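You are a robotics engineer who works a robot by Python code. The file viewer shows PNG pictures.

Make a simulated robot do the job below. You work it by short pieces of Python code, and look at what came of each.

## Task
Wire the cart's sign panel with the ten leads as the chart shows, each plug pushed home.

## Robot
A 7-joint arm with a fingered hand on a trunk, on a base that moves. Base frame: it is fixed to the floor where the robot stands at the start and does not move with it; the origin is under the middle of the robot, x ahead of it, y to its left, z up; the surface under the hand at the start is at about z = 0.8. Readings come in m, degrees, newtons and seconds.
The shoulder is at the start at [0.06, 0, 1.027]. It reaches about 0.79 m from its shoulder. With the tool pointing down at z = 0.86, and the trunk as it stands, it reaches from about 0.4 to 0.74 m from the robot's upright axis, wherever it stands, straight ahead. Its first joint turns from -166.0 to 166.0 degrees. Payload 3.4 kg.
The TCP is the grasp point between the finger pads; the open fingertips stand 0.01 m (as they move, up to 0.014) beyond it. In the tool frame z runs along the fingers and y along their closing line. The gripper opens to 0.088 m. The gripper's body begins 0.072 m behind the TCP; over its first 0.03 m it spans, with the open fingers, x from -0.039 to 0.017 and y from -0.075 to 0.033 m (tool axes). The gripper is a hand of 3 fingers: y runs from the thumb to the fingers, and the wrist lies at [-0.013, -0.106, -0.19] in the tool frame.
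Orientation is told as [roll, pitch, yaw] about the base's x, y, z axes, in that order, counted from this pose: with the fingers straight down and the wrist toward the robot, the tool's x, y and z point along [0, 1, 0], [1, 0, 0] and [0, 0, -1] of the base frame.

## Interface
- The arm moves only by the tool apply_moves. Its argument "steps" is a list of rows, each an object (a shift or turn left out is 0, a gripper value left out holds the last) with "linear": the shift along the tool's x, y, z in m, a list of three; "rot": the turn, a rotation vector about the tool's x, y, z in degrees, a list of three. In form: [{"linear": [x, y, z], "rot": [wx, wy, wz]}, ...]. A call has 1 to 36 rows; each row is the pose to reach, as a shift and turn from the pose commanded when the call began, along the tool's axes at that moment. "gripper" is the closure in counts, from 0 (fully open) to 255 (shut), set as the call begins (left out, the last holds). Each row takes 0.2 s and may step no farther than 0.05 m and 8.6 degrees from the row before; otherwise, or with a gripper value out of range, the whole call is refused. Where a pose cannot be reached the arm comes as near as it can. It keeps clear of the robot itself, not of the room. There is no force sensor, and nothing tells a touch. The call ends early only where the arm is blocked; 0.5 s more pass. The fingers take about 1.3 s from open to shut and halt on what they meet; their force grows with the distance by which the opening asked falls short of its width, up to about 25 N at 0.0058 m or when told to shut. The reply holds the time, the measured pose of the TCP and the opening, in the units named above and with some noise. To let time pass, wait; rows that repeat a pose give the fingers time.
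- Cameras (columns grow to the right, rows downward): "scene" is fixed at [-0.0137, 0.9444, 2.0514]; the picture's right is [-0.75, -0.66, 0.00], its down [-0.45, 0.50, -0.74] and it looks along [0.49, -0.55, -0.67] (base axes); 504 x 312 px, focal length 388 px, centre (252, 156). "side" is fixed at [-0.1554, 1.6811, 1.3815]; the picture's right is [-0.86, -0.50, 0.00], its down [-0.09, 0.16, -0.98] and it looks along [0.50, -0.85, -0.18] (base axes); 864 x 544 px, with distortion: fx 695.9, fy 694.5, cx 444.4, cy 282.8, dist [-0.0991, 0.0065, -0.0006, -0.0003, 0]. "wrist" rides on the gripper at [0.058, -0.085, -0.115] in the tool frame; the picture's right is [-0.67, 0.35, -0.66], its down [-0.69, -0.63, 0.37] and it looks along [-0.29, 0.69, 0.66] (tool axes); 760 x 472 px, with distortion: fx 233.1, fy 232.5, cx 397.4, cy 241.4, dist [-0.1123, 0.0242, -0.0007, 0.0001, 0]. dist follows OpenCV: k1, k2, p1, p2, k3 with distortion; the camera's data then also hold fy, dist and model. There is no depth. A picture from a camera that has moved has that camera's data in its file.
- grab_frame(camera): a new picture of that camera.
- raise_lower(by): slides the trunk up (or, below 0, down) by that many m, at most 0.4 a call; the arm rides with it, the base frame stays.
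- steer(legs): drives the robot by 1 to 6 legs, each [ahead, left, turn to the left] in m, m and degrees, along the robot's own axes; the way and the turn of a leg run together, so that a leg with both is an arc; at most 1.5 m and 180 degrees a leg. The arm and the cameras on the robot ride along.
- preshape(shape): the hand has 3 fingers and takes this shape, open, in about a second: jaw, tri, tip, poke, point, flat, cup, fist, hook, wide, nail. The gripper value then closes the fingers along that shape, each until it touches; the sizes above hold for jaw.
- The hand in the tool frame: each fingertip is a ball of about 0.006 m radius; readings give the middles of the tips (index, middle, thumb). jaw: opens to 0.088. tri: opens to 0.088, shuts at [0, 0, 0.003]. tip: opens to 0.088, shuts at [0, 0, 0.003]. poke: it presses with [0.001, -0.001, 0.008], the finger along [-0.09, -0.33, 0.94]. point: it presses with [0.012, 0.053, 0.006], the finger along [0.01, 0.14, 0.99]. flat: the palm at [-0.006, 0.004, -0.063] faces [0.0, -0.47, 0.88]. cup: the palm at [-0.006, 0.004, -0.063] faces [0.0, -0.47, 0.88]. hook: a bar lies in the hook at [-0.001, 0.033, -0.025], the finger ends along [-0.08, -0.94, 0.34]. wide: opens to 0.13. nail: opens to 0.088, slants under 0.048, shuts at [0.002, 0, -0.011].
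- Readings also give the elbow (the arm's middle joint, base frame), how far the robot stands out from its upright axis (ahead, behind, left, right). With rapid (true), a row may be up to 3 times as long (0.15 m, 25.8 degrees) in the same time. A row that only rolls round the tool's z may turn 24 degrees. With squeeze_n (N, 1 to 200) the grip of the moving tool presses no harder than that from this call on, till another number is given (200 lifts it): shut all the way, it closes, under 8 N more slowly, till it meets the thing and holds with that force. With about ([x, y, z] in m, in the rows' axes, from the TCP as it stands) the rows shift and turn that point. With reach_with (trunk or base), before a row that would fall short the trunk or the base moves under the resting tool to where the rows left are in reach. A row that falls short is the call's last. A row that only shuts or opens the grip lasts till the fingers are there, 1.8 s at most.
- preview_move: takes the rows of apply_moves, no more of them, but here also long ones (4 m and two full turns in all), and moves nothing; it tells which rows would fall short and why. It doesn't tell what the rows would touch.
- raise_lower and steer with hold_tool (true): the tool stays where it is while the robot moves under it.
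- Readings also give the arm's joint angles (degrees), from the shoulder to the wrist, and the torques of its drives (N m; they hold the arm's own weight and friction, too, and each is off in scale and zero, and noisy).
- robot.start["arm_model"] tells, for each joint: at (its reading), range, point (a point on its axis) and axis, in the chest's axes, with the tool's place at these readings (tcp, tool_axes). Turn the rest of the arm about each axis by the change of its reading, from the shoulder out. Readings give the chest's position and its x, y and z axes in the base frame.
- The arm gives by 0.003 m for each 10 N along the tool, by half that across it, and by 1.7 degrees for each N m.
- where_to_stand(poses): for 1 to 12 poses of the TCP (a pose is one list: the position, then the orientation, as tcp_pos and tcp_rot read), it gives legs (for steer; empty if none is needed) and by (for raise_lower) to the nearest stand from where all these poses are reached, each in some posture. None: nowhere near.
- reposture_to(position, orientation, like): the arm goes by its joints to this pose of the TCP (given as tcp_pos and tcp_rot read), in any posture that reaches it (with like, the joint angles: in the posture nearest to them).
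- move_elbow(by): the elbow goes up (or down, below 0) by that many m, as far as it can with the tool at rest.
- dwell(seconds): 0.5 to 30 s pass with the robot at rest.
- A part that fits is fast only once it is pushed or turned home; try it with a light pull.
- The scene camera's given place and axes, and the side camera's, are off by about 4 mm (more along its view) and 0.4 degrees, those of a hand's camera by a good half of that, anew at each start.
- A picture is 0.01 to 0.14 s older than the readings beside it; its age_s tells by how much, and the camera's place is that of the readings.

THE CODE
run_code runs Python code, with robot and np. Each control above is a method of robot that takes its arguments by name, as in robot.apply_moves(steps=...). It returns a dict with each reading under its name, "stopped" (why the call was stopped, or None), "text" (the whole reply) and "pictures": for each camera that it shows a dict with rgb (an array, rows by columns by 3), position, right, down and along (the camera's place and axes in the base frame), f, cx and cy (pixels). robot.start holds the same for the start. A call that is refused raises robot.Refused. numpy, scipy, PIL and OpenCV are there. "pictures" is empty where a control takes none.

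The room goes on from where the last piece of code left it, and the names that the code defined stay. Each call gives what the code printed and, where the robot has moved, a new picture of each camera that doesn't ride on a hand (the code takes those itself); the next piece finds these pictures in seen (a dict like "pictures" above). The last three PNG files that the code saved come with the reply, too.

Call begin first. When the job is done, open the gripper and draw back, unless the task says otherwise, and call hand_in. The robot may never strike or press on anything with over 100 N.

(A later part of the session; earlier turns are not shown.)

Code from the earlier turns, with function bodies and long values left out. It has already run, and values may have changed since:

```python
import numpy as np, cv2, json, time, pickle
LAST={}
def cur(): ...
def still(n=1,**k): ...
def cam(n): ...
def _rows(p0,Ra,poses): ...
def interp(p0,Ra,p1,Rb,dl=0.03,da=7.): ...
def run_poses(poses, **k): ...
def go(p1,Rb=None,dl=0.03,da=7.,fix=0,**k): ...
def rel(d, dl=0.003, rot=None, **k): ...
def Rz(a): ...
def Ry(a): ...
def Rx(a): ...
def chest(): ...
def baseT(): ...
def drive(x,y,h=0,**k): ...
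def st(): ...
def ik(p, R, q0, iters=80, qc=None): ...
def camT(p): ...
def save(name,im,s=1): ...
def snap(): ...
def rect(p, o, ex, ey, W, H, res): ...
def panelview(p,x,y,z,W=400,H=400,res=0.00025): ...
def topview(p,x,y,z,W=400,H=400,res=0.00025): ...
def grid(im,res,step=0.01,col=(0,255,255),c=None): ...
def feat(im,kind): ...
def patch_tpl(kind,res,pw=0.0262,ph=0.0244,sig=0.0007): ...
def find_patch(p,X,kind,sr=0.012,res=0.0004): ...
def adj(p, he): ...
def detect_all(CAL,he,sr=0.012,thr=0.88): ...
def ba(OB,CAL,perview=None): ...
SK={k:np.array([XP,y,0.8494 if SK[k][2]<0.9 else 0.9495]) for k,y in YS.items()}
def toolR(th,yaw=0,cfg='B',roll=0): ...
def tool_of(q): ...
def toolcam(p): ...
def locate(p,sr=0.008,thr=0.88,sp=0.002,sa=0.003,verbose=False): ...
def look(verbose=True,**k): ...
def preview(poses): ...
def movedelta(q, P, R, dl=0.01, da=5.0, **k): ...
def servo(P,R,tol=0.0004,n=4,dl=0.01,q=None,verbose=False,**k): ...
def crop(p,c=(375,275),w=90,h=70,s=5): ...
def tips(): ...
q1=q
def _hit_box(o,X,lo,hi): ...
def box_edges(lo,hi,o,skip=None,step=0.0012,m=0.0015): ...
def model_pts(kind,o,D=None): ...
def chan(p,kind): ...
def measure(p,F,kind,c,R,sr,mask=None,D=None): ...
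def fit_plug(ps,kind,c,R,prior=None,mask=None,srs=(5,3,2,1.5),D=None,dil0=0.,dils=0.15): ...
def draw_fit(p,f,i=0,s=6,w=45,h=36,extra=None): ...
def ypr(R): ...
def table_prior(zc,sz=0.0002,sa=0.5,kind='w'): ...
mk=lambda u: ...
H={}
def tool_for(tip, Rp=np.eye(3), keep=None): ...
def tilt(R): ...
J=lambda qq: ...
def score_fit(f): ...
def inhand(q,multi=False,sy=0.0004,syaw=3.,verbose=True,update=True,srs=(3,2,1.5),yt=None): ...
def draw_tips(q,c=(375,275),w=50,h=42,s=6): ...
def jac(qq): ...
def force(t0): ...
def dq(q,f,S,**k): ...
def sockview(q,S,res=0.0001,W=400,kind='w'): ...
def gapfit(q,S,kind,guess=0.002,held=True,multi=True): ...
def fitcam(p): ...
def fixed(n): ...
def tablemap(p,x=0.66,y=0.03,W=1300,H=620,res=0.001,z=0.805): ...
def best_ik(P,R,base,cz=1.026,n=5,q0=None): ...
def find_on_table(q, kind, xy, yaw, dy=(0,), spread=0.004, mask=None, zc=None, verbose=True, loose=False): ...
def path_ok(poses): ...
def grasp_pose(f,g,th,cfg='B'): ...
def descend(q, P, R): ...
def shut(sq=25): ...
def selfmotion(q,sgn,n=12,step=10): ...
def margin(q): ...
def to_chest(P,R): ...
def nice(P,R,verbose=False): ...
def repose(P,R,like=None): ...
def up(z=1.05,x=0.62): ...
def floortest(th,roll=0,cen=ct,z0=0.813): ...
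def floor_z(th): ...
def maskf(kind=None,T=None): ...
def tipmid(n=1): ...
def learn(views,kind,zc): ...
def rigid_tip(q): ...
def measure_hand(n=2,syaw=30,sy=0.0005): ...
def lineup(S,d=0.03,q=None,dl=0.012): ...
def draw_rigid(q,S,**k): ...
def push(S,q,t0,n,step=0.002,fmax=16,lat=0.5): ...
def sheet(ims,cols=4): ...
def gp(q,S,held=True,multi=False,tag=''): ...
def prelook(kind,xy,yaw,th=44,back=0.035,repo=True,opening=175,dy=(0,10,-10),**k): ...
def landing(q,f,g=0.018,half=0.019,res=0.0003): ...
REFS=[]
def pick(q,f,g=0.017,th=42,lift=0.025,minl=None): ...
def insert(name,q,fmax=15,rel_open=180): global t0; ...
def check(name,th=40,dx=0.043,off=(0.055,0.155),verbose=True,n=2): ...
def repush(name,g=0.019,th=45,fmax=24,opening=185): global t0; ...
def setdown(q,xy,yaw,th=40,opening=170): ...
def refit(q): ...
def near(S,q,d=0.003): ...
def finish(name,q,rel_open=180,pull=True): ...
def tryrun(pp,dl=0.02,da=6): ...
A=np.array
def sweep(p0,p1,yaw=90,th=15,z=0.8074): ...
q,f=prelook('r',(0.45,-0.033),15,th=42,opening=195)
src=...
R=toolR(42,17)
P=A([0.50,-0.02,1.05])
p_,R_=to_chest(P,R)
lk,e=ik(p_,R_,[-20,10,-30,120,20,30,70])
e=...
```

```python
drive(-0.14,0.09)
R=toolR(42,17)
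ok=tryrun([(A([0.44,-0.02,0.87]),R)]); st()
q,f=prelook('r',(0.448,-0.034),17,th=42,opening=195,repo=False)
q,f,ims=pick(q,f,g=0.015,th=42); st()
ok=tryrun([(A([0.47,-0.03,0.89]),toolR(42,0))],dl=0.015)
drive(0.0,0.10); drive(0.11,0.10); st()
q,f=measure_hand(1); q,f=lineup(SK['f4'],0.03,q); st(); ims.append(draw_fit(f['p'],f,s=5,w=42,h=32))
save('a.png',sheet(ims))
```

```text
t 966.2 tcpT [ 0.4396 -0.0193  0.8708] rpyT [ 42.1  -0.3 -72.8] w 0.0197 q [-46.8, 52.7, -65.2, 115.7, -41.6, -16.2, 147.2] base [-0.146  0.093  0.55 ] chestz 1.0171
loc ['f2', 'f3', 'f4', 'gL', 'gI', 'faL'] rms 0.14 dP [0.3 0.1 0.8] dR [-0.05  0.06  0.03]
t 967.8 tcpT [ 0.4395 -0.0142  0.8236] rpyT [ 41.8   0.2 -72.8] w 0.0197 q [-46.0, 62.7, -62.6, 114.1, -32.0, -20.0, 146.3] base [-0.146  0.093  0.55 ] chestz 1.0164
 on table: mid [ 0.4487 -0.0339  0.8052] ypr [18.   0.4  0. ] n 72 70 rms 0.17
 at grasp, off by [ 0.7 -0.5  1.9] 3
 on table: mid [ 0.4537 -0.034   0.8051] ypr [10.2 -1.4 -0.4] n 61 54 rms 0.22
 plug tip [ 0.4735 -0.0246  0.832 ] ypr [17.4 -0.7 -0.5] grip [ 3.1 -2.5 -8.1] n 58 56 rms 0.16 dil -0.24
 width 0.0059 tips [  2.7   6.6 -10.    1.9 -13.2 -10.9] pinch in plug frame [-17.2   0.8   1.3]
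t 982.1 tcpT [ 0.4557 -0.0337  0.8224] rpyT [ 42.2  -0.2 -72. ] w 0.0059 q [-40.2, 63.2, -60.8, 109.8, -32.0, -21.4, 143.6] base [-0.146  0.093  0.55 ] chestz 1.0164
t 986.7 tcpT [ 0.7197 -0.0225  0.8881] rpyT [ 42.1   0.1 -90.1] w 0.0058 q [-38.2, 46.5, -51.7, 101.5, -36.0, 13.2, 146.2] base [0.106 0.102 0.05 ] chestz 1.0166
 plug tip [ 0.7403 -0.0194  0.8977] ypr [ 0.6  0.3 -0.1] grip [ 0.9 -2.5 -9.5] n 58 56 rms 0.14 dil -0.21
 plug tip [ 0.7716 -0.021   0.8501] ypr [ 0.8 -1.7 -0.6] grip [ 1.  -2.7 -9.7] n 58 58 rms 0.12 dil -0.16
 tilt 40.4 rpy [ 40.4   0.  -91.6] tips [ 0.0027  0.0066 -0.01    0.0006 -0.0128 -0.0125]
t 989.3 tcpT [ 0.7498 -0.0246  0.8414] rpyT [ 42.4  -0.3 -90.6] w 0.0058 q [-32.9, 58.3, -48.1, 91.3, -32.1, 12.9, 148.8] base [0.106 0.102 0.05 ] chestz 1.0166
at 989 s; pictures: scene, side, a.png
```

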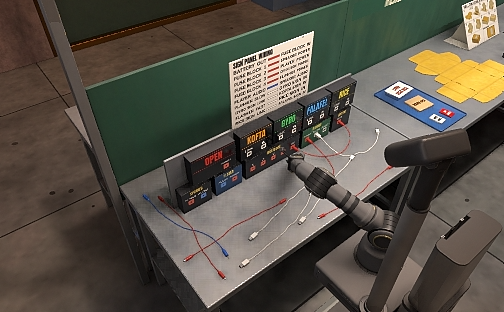

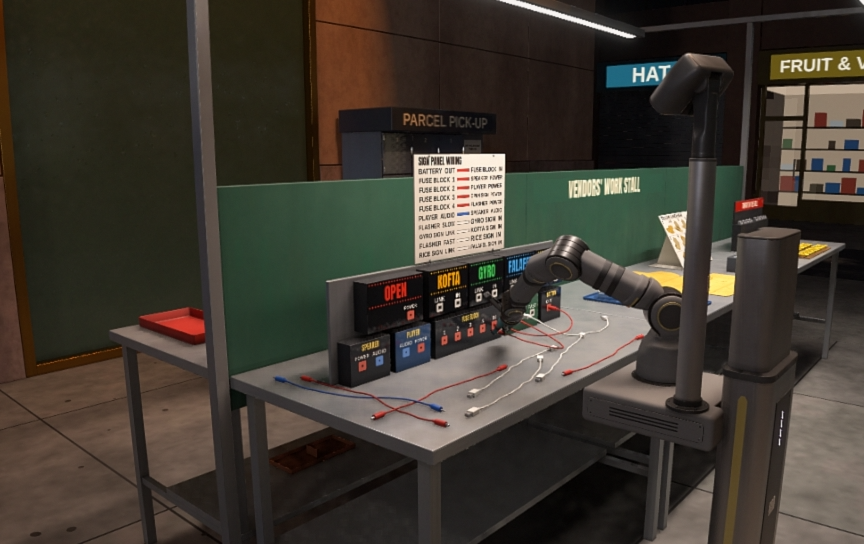

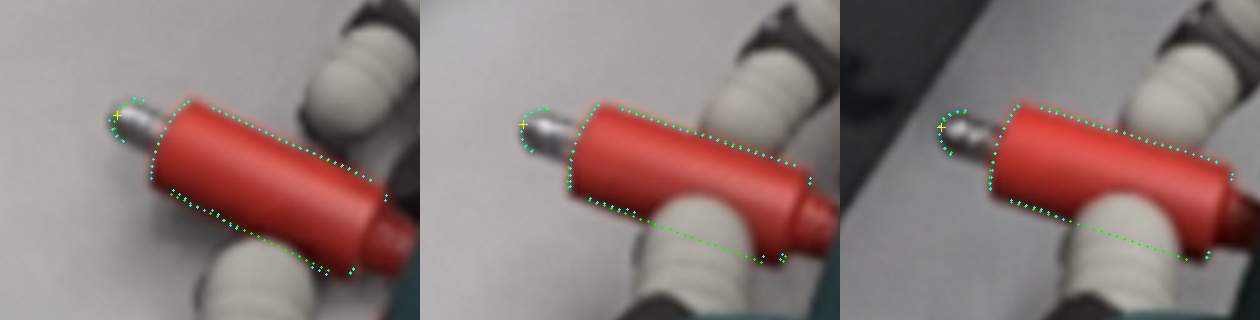

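```python
ok,q,ims=insert('f4',q); print(ok)
if ok: ims.append(check('f4')[:320])
save('a.png',np.hstack(ims))
```

```text
refit: side shift -0.06 mm, along sight 0.30 48
 near [-2.9 -0.2 -0.1] ['f3', 'f4', 'gL', 'gI']
 depth:force -0.8:1 0.9:1 2.4:2 3.3:6 3.9:9 4.7:12 6.0:11 9.2:12 11.3:11 12.7:12 14.0:15 lat [-0.1  1. ] [14.6 -4.1 -1.8]
 gap 0.54 [ 0.2 -1.7 -0. ] 42 41
 pull [-3.5  0.2 -1.4] gap 0.65 38; push [13.1 -3.  -2.2] gap 0.83 41; released: gap 0.74 [-0.1 -1.9  0. ] 43 37 3
True
f4 gap [0.55, 0.57] [ 1.  -2.7 -0. ] 60 58 ['gL', 'gI', 'faL']
at 1031 s; pictures: scene, side, a.png
```

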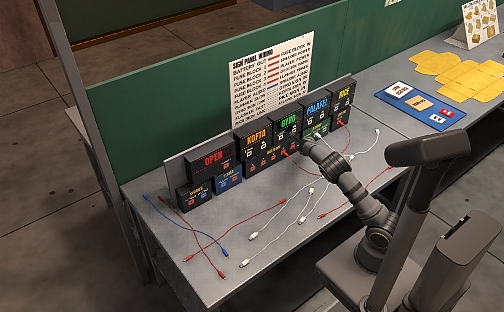

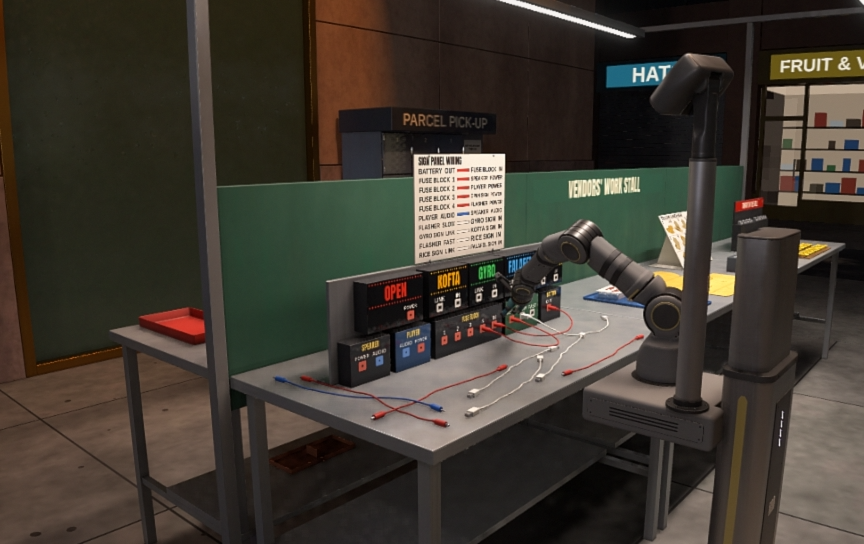

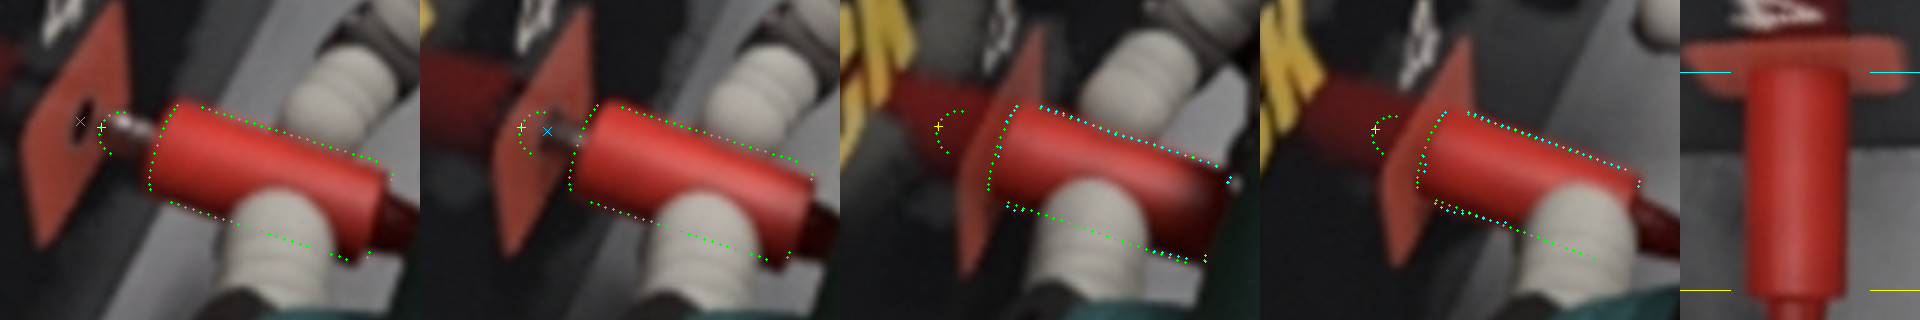

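```python
go([0.62,-0.05,1.0],toolR(30,40)); drive(0.08,-0.2); go([0.56,-0.36,1.03],toolR(10,75)); q=look(); st()
save('a.png',tablemap(q,x=0.6,y=-0.2,W=900,H=480))
save('b.png',tablemap(fixed('scene'),x=0.62,y=0.15,W=1100,H=480))
```

```text
loc ['flF', 'gI', 'faL', 'faI', 'rL', 'rI'] rms 0.02 dP [-1.4 -1.7  1.3] dR [-0.02 -0.08  0.02]
t 1037.5 tcpT [ 0.5589 -0.3592  1.0303] rpyT [  9.9  -0.1 -15. ] w 0.0255 q [58.3, 2.8, 29.7, 105.0, 23.7, 40.2, -24.7] base [ 0.083 -0.201  0.05 ] chestz 1.0174
at 1038 s; pictures: scene, side, a.png, b.png
```

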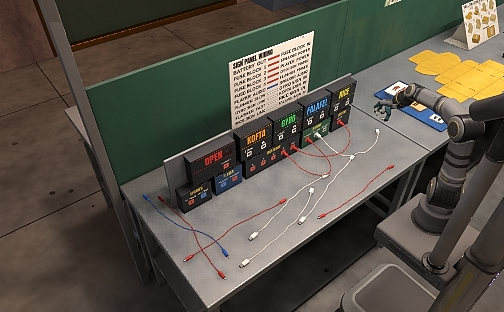

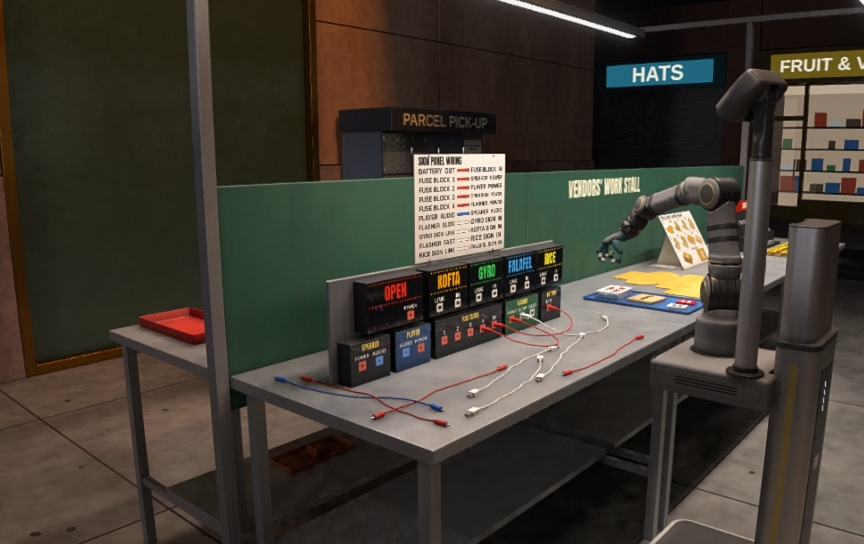

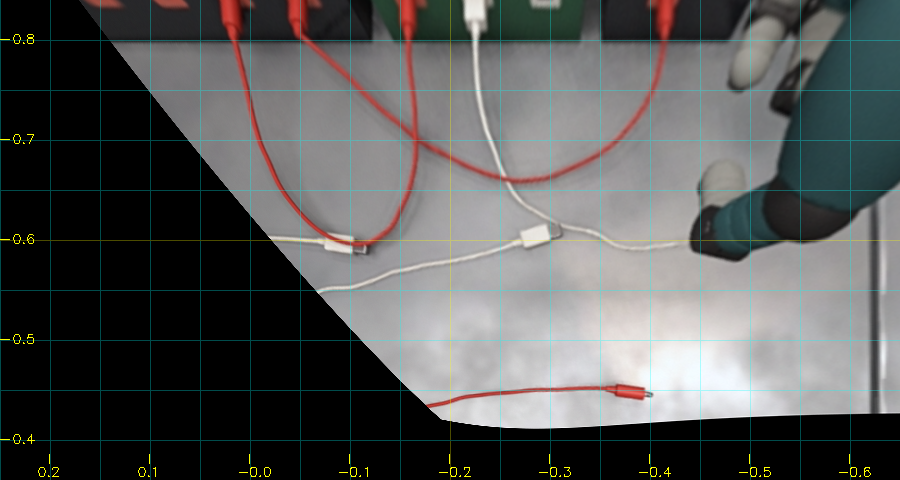

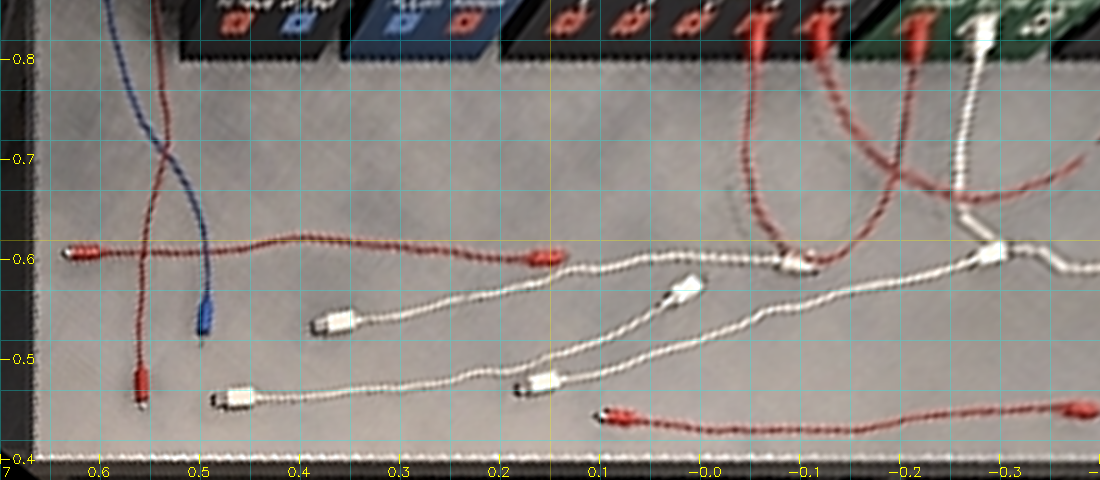

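```python
def turn_right_to(P,yaw,th=42):
    # to a right-pointing pick through a middle pose, in the posture with joint 7 positive
    R=toolR(th,-20); Pm=A([min(P[0]+0.03,0.62),P[1]+0.05,1.03]); p_,R_=to_chest(Pm,R); lk,e=ik(p_,R_,[-50,45,-75,110,20,40,100])
    repose(Pm,R,lk); R=toolR(th,yaw)
    return tryrun([(A([P[0]+0.01,P[1]+0.005,0.95]),R),(A([P[0]+0.02,P[1],0.86]),R)])
drive(0.12,-0.11)
ok=turn_right_to((0.604,-0.285),-76); st()
if ok:
    print(preview([(A([0.604,-0.29,0.80]),toolR(42,-76))])[:200])
    q,f=prelook('w',(0.604,-0.285),-76,th=42,opening=182,repo=False); print(LAST['gripper_width'])
    save('a.png',landing(q,f,half=0.019))
```

```text
t 1046.8 tcpT [ 0.624  -0.287   0.8582] rpyT [  41.8   -0.1 -165.8] w 0.0255 q [-33.3, 83.6, -76.4, 66.1, 25.1, 86.7, 155.6] base [ 0.118 -0.11  -0.15 ] chestz 1.0168
every row is in reach
fingertips at the last pose, as now bent (base frame): [[0.525, -0.387, 0.809], [0.545, -0.36, 0.825], [0.563, -0.383, 0.81]]
loc [] rms 0.00 dP [0. 0. 0.] dR [0. 0. 0.]
t 1048.4 tcpT [ 0.6264 -0.2781  0.826 ] rpyT [  42.2    0.2 -166.4] w 0.0255 q [-33.2, 86.8, -74.1, 64.5, 26.7, 86.0, 159.7] base [ 0.118 -0.11  -0.15 ] chestz 1.0168
 on table: mid [ 0.6002 -0.2856  0.805 ] ypr [-70.1  -1.9   3.9] n 122 85 rms 0.37
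0.0255
at 1048 s; pictures: scene, side, a.png
```

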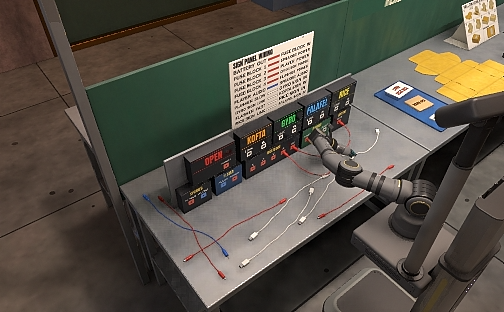

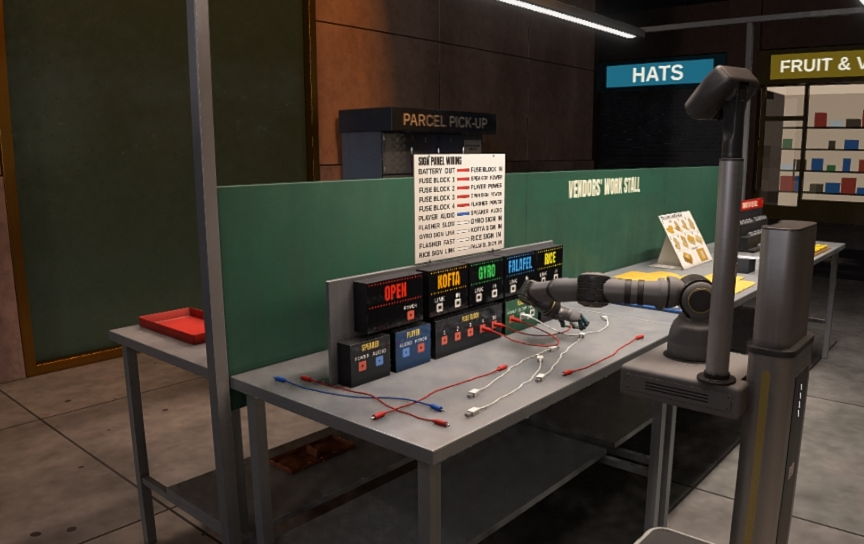

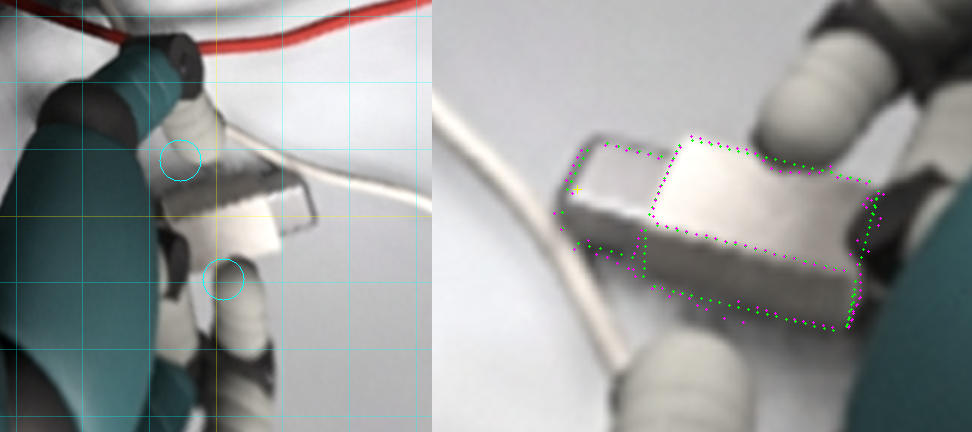

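```python
q,f,ims=pick(q,f,g=0.018,th=42,minl=70)
ok=tryrun([(A([0.61,-0.29,0.89]),toolR(42,-50)),(A([0.70,-0.296,0.89]),toolR(42,0))],dl=0.012); st()
if ok:
    drive(0.11,-0.16)
    q,f=measure_hand(1); q,f=lineup(SK['flF'],0.03,q); st(); ims.append(draw_fit(f['p'],f,s=5,w=42,h=32))
save('a.png',sheet(ims))
```

```text
at grasp, off by [-0.9 -0.3  0.3] 0
 on table: mid [ 0.6026 -0.285   0.8051] ypr [-72.4  -1.7   2.6] n 102 83 rms 0.33
 plug tip [ 0.6053 -0.3116  0.8316] ypr [-77.2  -1.2   3.7] grip [ 1.3 -1.1 -9.6] n 105 97 rms 0.24 dil -0.19
 width 0.0118 tips [  2.   11.   -9.7   1.3 -15.5 -12.3] pinch in plug frame [-18.7   1.1   1.2]
t 1063.7 tcpT [ 0.7004 -0.2965  0.89  ] rpyT [ 41.9  -0.1 -89.9] w 0.0108 q [-37.3, 47.5, -59.8, 107.9, 16.1, 3.0, 91.6] base [ 0.118 -0.11  -0.15 ] chestz 1.0154
 plug tip [ 0.717  -0.3465  0.9006] ypr [-5.7 -4.3  2.4] grip [ 0.5 -1.5 -9.7] n 106 100 rms 0.23 dil -0.08
 plug tip [ 0.7714 -0.2964  0.8503] ypr [ 0.7 -0.5 -0.1] grip [ 0.5 -1.5 -9.8] n 105 94 rms 0.21 dil -0.10
 tilt 36.8 rpy [ 36.9  -1.3 -85. ] tips [ 0.0021  0.0094 -0.0103  0.0021 -0.0145 -0.0105]
t 1068.2 tcpT [ 0.7452 -0.2971  0.841 ] rpyT [ 37.5  -1.8 -84.2] w 0.0118 q [-35.3, 60.3, -55.4, 93.5, 18.1, 8.7, 93.4] base [ 0.111 -0.161 -0.25 ] chestz 1.0168
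at 1068 s; pictures: scene, side, a.png
```

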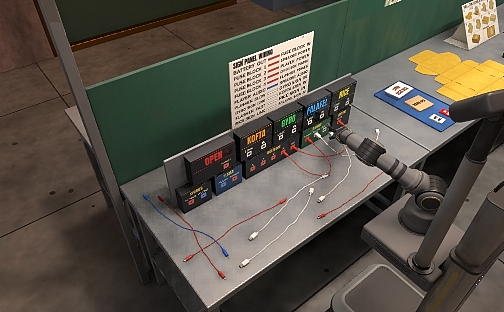

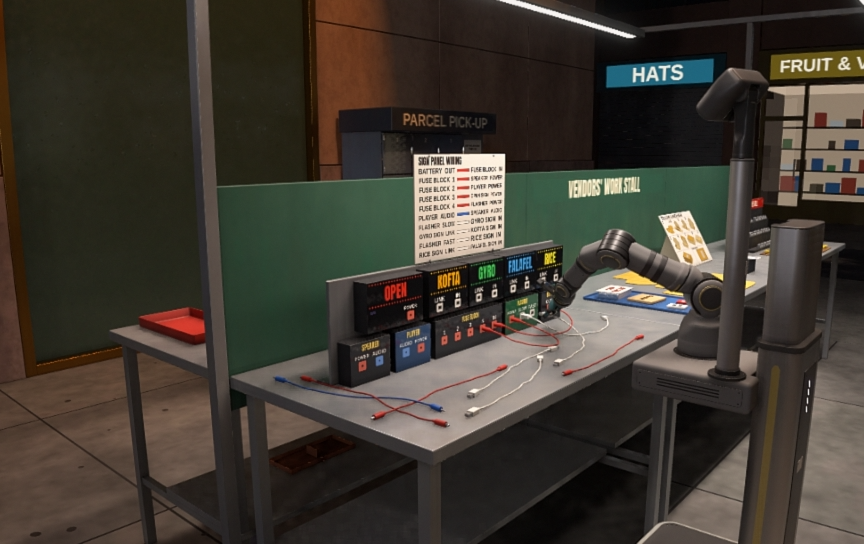

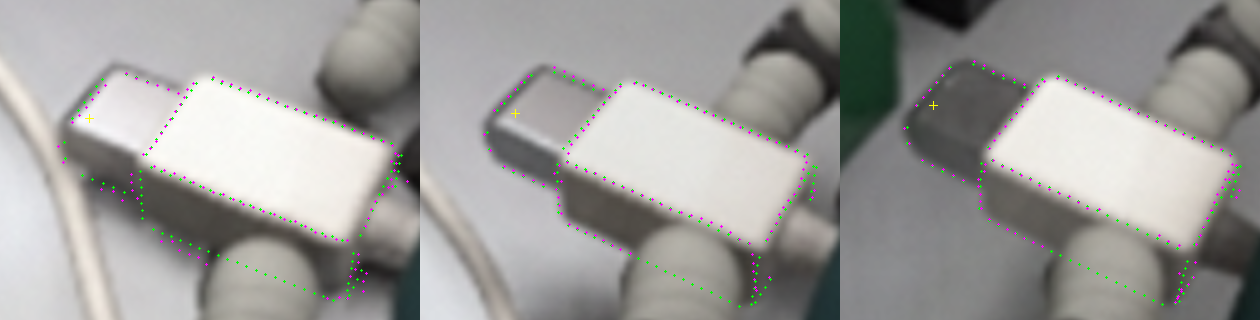

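```python
ok,q,ims=insert('flF',q,fmax=18,rel_open=165); print(ok)
if ok: ims.append(check('flF')[:320])
save('a.png',np.hstack(ims))
```

```text
refit: side shift 0.27 mm, along sight 0.38 90
 near [-2.8 -0.6 -0.4] ['faI', 'rL', 'rI']
 depth:force -0.9:1 -0.0:3 1.0:6 2.4:7 5.7:5 6.4:7 7.5:8 8.7:10 10.0:11 10.2:16 10.5:19 lat [-2.2  1.3] [19.1  4.2 -2. ]
 gap 4.29 [5.6 4.  0.8] 59 44
False
at 1091 s; pictures: scene, side, a.png
```

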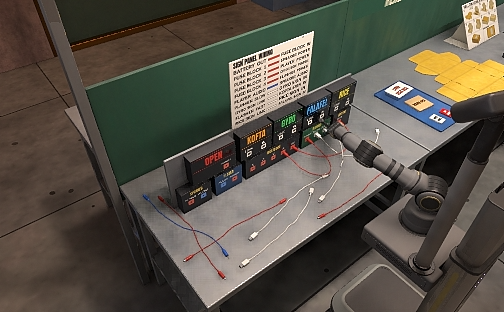

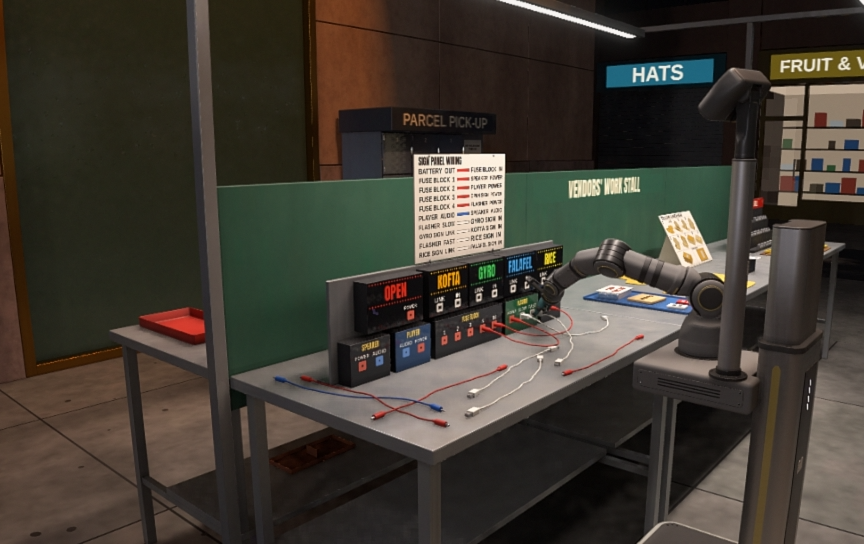

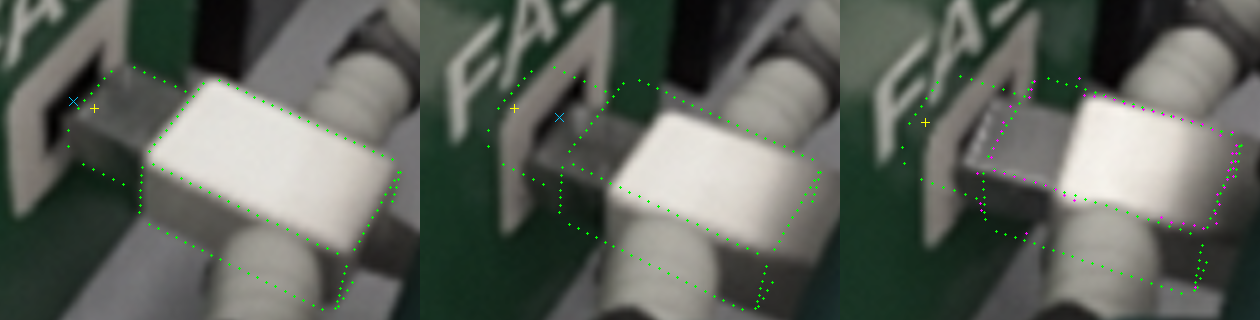

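```python
S=SK['flF']; qa=q
rel([-0.015,0,0],0.002); rel([-0.02,0,0],0.005); q=look()
Hs=dict(H)
H['c']=H['c']-H['R'][:,0]*0.011; H['g']=0.008
f=inhand(q,multi=True,syaw=30,sy=0.001); print(tips()[[0,2]].ravel())
save('a.png',np.hstack([sockview(qa,S,W=384),draw_fit(f['p'],f,w=45,h=32)]))
```

```text
loc ['flF', 'faI', 'rL', 'rI'] rms 0.03 dP [ 0.8 -0.   0.8] dR [-0.11  0.04  0.04]
 plug tip [ 0.7758 -0.2891  0.8472] ypr [11.6 -1.3  3.7] grip [ 1.2 -2.  -8. ] n 73 68 rms 0.23 dil -0.13
[ 0.0021  0.0098 -0.0095  0.0015 -0.0145 -0.0114]
at 1096 s; pictures: scene, side, a.png
```

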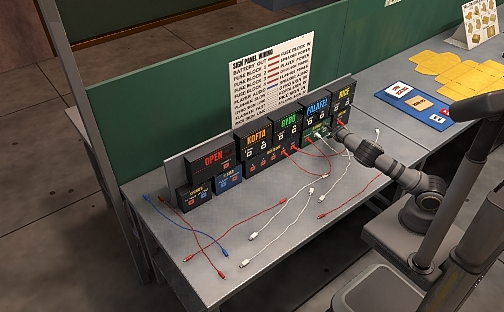

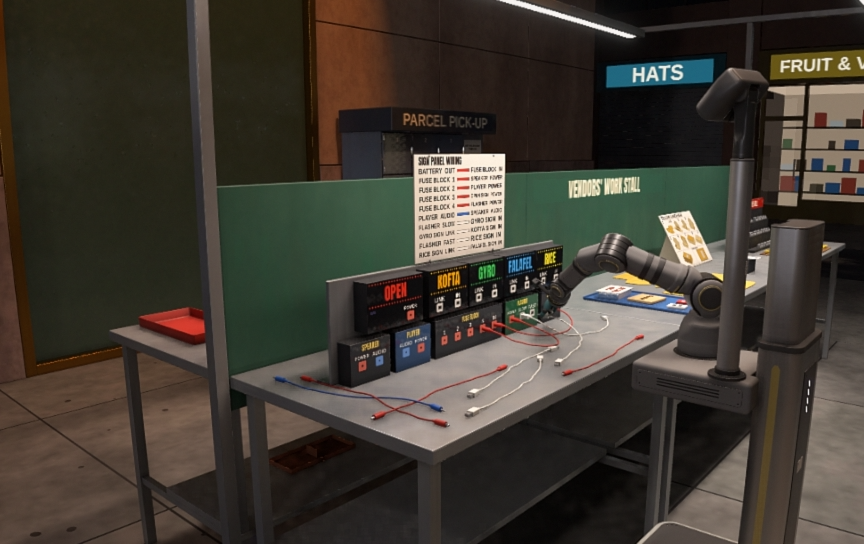

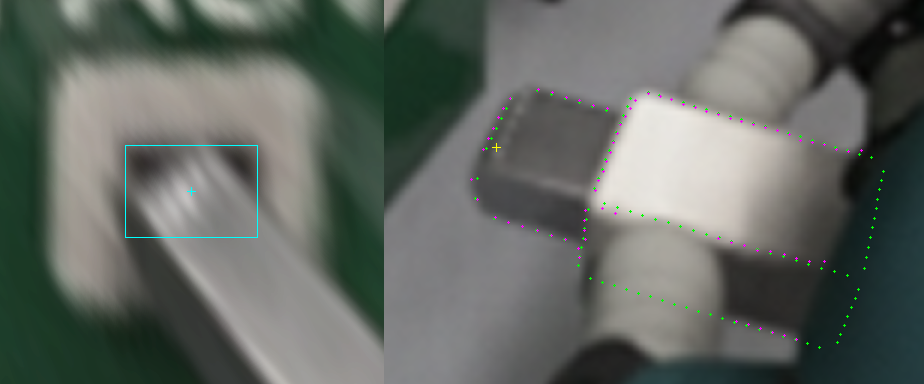

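```python
still(2,gripper=255,squeeze_n=17)
for sy in [0.01]:
    q=look(False); f=inhand(q,syaw=30,sy=sy,update=False); print(tipmid())
f=inhand(q,syaw=30,sy=0.001,yt=-0.001)
P,R=tool_for([0.755,-0.32,0.815]); q=servo(P,R,q=q,n=2,tol=0.001,dl=0.006); f=inhand(q,syaw=30,sy=0.01,update=False)
for i in range(8):
    rel([0,0,-0.0015],0.001); q=look(False); T=tips(); zt=[(q['tcp']+q['R']@T[j])[2] for j in(0,2)]
    print(np.round(zt,4),'mid y %.1f'%(tipmid()[1]*1000),end=''); f=inhand(q,syaw=30,sy=0.01,update=False)
    if np.mean(zt)<0.8082: break
qt=q; ft=f
still(2,gripper=165); q=look(False); f=find_on_table(q,'w',ft['cw']-ft['Rw'][:,0]*0.0137,0,dy=(0,10,-10),mask=maskf('w'))
g=fit_plug(q,'w',f['c'],f['R'],mask=maskf('w'),dils=0.1,srs=(2,1.5)); print('free',g['c'],ypr(g['R']),g['dil'])
save('a.png',np.hstack([draw_fit(ft['p'],ft),draw_fit(q,f)]))
```

```text
plug tip [ 0.7759 -0.289   0.8474] ypr [11.5 -1.5  4. ] grip [ 1.3 -2.2 -8.2] n 75 66 rms 0.24 dil -0.14
[ 0.0019 -0.0029 -0.0105]
 plug tip [ 0.776  -0.2893  0.8471] ypr [11.6 -1.7  4. ] grip [ 1.1 -1.9 -7.7] n 75 66 rms 0.24 dil -0.11
 plug tip [ 0.7568 -0.3221  0.8128] ypr [ 11.8 -10.5  -5.2] grip [-0.6  3.6 -0. ] n 75 64 rms 0.29 dil -0.04
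[0.8176 0.8158] mid y -2.8 plug tip [ 0.7562 -0.3251  0.8096] ypr [-10.3  10.3   0.2] grip [ 1.6 -1.1 -5.8] n 74 63 rms 0.27 dil 0.04
[0.8165 0.8148] mid y -2.8 plug tip [ 0.7553 -0.3239  0.8088] ypr [-9.9 10.3  0.5] grip [ 1.6 -1.3 -6.2] n 79 68 rms 0.26 dil 0.04
[0.8139 0.8122] mid y -2.8 plug tip [ 0.7545 -0.3179  0.8134] ypr [-0.3  0.2  3.1] grip [  2.   -4.  -10.7] n 71 60 rms 0.27 dil -0.08
[0.8136 0.8118] mid y -2.8 plug tip [ 0.7529 -0.3163  0.8136] ypr [0.3 0.6 2.4] grip [  2.3  -4.6 -11.4] n 72 61 rms 0.26 dil -0.10
[0.8114 0.8097] mid y -2.8 plug tip [ 0.7561 -0.3249  0.8033] ypr [-8.4  8.9  0.3] grip [ 1.6 -0.6 -5. ] n 88 67 rms 0.34 dil 0.09
[0.81   0.8082] mid y -2.8 plug tip [ 0.7544 -0.3184  0.8094] ypr [-0.1  0.   2. ] grip [  1.9  -3.9 -10.7] n 71 65 rms 0.24 dil -0.07
[0.8114 0.8085] mid y -2.3 plug tip [ 0.7554 -0.322   0.8054] ypr [  9.7 -10.4  -5.1] grip [ 0.6  2.7 -1.2] n 83 67 rms 0.30 dil -0.05
[0.8105 0.8084] mid y -1.9 plug tip [ 0.7564 -0.3197  0.8084] ypr [-3.3  0.8  2.1] grip [ 4.9 -3.2 -7.4] n 88 72 rms 0.27 dil 0.03
 on table: mid [ 0.7331 -0.3239  0.8058] ypr [-0.  -2.   1.3] n 102 74 rms 0.35
free [ 0.7465 -0.3214  0.8096] [-0.9 -3.3  1. ] -0.09064625343916004
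at 1111 s; pictures: scene, side, a.png
```

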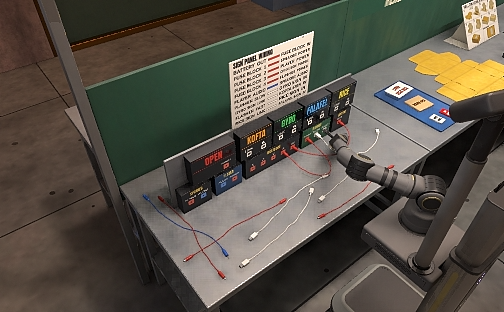

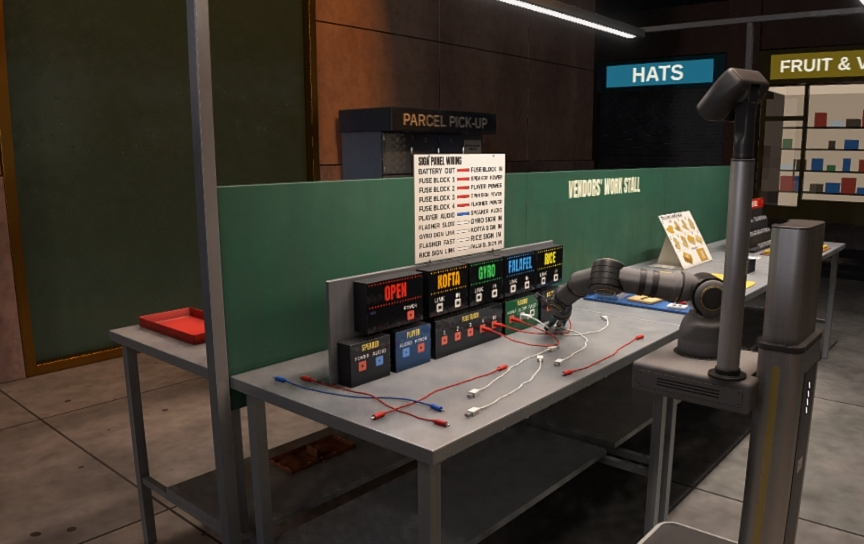

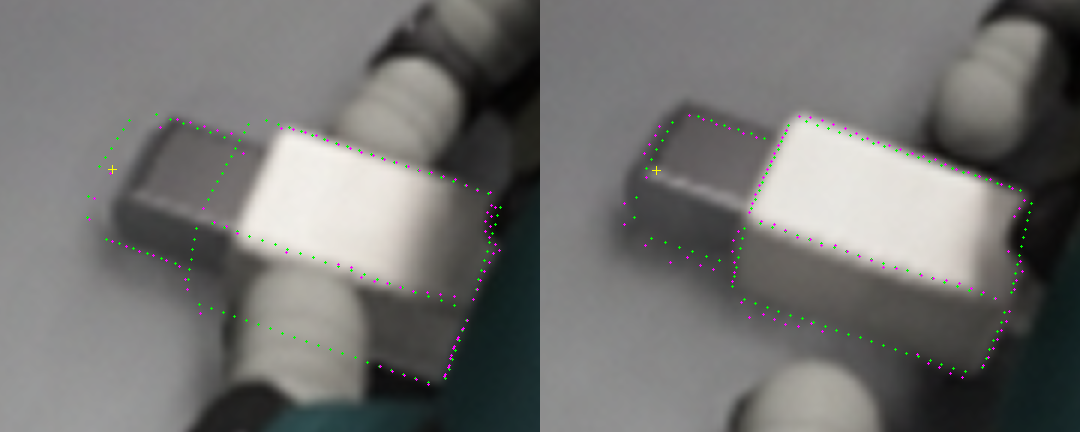

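```python
rel([-0.004,0,0.025],0.005)
q,f=prelook('w',(0.733,-0.323),0,th=42,opening=170,repo=False)
src=open('lib8.py').read()
src=src.replace("d-=EOFF.get(key,0)\n        out.append((e[0],u[i]+d*n[i],n[i],e[4]*","d-=EOFF.get(key,0)\n        out.append((e[0],u[i]+d*n[i],n[i],e[4]*EW(key)*")
src=src.replace("def _hit_box","if 'EW' not in globals(): EW=lambda k:1.\ndef _hit_box")
open('lib8.py','w').write(src); exec(src)
def top_only(k):
    if k[0]!='w': return 1.
    if k[1]=='tongue': return 0.6 if k[2]==(0,0,1) else 0.3
    return 1. if k[2] in[(0,0,1),(0,1,1),(1,0,1),(1,1,1)] else 0.2
WV=[(x,ff) for x,ff in REFS if ff['kind']=='w']+[(q,f),(q1,dict(c=A([0.7138,0.3641,0.8052]),R=Rz(90.7)))]
for nm,ew in [('all',lambda k:1.),('top',top_only)]:
    EW=ew
    for x,ff in WV:
        m=maskf('w',x['st']['fingertips']) if x['st']['shape']=='nail' else None
        g=fit_plug(x,'w',ff['c'],ff['R'],prior=lambda c,R:[((c-R[:,0]*0.014)[2]-0.8052)/0.0003],dils=0.3,srs=(3,2,1.5),mask=m)
        g2=fit_plug(x,'w',ff['c'],ff['R'],dils=0.1,srs=(3,2,1.5),mask=m)
        print(nm,ypr(g['R']),round(g['dil'],2),round(g['rms'],2),'| free z',round(((g2['c']-g2['R'][:,0]*0.014)[2]-0.8052)*1000,1),ypr(g2['R']))
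save('a.png',landing(q,f,half=0.02))
```

```text
loc ['flF', 'rL', 'rI'] rms 0.01 dP [ 0.6 -0.7  0.8] dR [-0.02  0.05 -0.  ]
t 1113.9 tcpT [ 0.7323 -0.3009  0.824 ] rpyT [ 42.   -0.1 -90.3] w 0.03 q [-39.3, 65.4, -58.1, 96.9, 23.2, 6.3, 101.1] base [ 0.111 -0.161 -0.25 ] chestz 1.0163
 on table: mid [ 0.7346 -0.3239  0.8055] ypr [-1.2  0.6  1.8] n 119 110 rms 0.22
all [89.1 -0.2 -1.8] -0.08 0.24 | free z 0.5 [88.8  0.1 -1.7]
all [-76.3   2.8   2.9] 0.15 0.38 | free z -1.7 [-75.5   1.7   1.6]
all [-1.   0.4  2.1] 0.13 0.22 | free z 1.1 [-1.5  1.   2.1]
all [90.7 -0.2 -1.8] -0.12 0.18 | free z -0.0 [90.7 -0.3 -1.8]
top [89.   0.1 -1.5] -0.03 0.19 | free z 0.3 [88.9  0.3 -1.2]
top [-75.7   1.8   1.2] -0.2 0.2 | free z -4.3 [-73.6  -1.3  -0.6]
top [-2.5  2.2  0.9] -0.09 0.15 | free z -1.1 [-2.2  1.7  0.8]
top [90.5  0.4 -1.6] -0.07 0.13 | free z 0.1 [90.4  0.5 -1.4]
at 1114 s; pictures: scene, side, a.png
```

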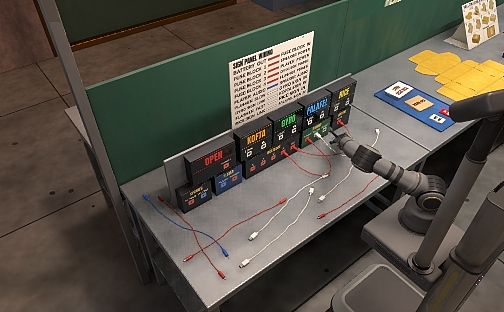

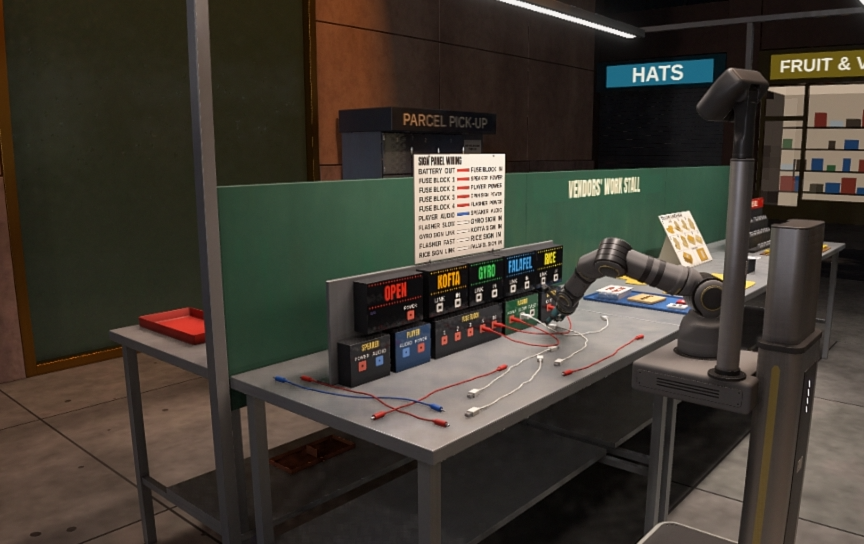

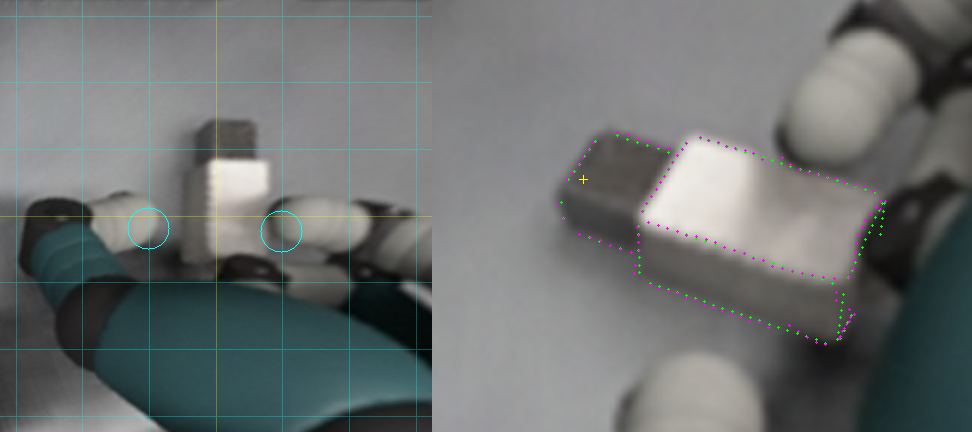

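```python
EW=lambda k: 1. if k[0]!='w' or (k[1]=='body' and k[2] in[(0,0,1),(0,1,1),(1,0,1),(1,1,1)]) else 0.6
P,R=grasp_pose(f,0.019,42)
q=servo(P+[0,0,0.014],R,q=q,n=1); q=descend(q,P,R)
def rep(q,f,tag):
    a=fit_plug(q,'w',f['c'],f['R'],prior=table_prior(0.8052,0.0001,3),mask=maskf('w'),dils=0.3,srs=(4,2.5,1.5))
    b=fit_plug(q,'w',a['c'],a['R'],mask=maskf('w'),dils=0.05,srs=(2,1.5))
    G=lambda g:q['R'].T@(g['c']-g['R'][:,0]*0.019-q['tcp'])*1000
    T=tips(); print(tag,'table fit',G(a).round(1),ypr(a['R']),a['inl'],round(a['dil'],2),'| free',G(b).round(1),'z %.1f'%((b['c'][2]-0.8052)*1000),ypr(b['R']),'| mid',(tipmid()*1000).round(1),'tip z',round((q['tcp']+q['R']@tipmid())[2],4),LAST['gripper_width'])
    return a
f=rep(q,f,'open'); ims=[draw_fit(q,f,s=5,w=42,h=32)]
for sq in [5,8,17]:
    still(3,gripper=255,squeeze_n=sq); q=look(False); f=rep(q,f,sq); ims.append(draw_fit(q,f,s=5,w=42,h=32))
H.clear(); H.update(kind='w',g=0.019,c=q['R'].T@(f['c']-q['tcp']),R=q['R'].T@f['R'],minl=70,ys=[tipmid()[1]])
for i in range(3):
    rel([0,0,0.008],0.003); q=look(False); H['ys'].append(tipmid()[1]); print((tipmid()*1000).round(1),end=''); f=inhand(q,sy=0.01,syaw=30,update=False)
save('a.png',sheet(ims))
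```

```text
at grasp, off by [ 0.3 -0.6  0.7] 1
open table fit [ 0.4 -3.4 -9.6] [-6.5  1.   1. ] 106 0.17 | free [  1.   -4.4 -10.9] z 1.1 [-7.4  2.1  1.3] | mid [  0.8   0.2 -10.7] tip z 0.8066 0.0295
5 table fit [ 1.9 -3.1 -9.4] [-6.1 -0.6  2.6] 97 0.05 | free [ 2.  -3.4 -9.7] z 0.3 [-6.3 -0.3  2.6] | mid [  3.   -4.3 -10.4] tip z 0.8065 0.0116
8 table fit [ 2.  -2.4 -9.2] [-2.5 -0.2  3.9] 102 0.07 | free [ 2.2 -2.9 -9.8] z 0.5 [-2.7  0.1  4.1] | mid [ 2.7 -3.2 -9.5] tip z 0.8059 0.0102
17 table fit [ 1.8 -2.5 -9.2] [-4.6  0.   4.1] 103 0.09 | free [ 2.1 -2.9 -9.8] z 0.6 [-4.8  0.4  4.3] | mid [  2.4  -3.1 -10.2] tip z 0.8064 0.0096
[  2.   -3.3 -10.1] plug tip [ 0.7604 -0.3241  0.8125] ypr [-5.2  1.1  5.3] grip [ 1.8 -2.6 -9.9] n 106 100 rms 0.17 dil -0.02
[  2.   -3.3 -10.1] plug tip [ 0.7605 -0.3243  0.8203] ypr [-5.2  1.2  4.9] grip [ 1.7 -2.4 -9.6] n 104 100 rms 0.16 dil -0.02
[  2.   -3.3 -10.1] plug tip [ 0.7609 -0.3248  0.8286] ypr [-5.1  1.   5. ] grip [ 1.7 -2.4 -9.6] n 108 105 rms 0.17 dil -0.00
at 1130 s; pictures: scene, side, a.png
```

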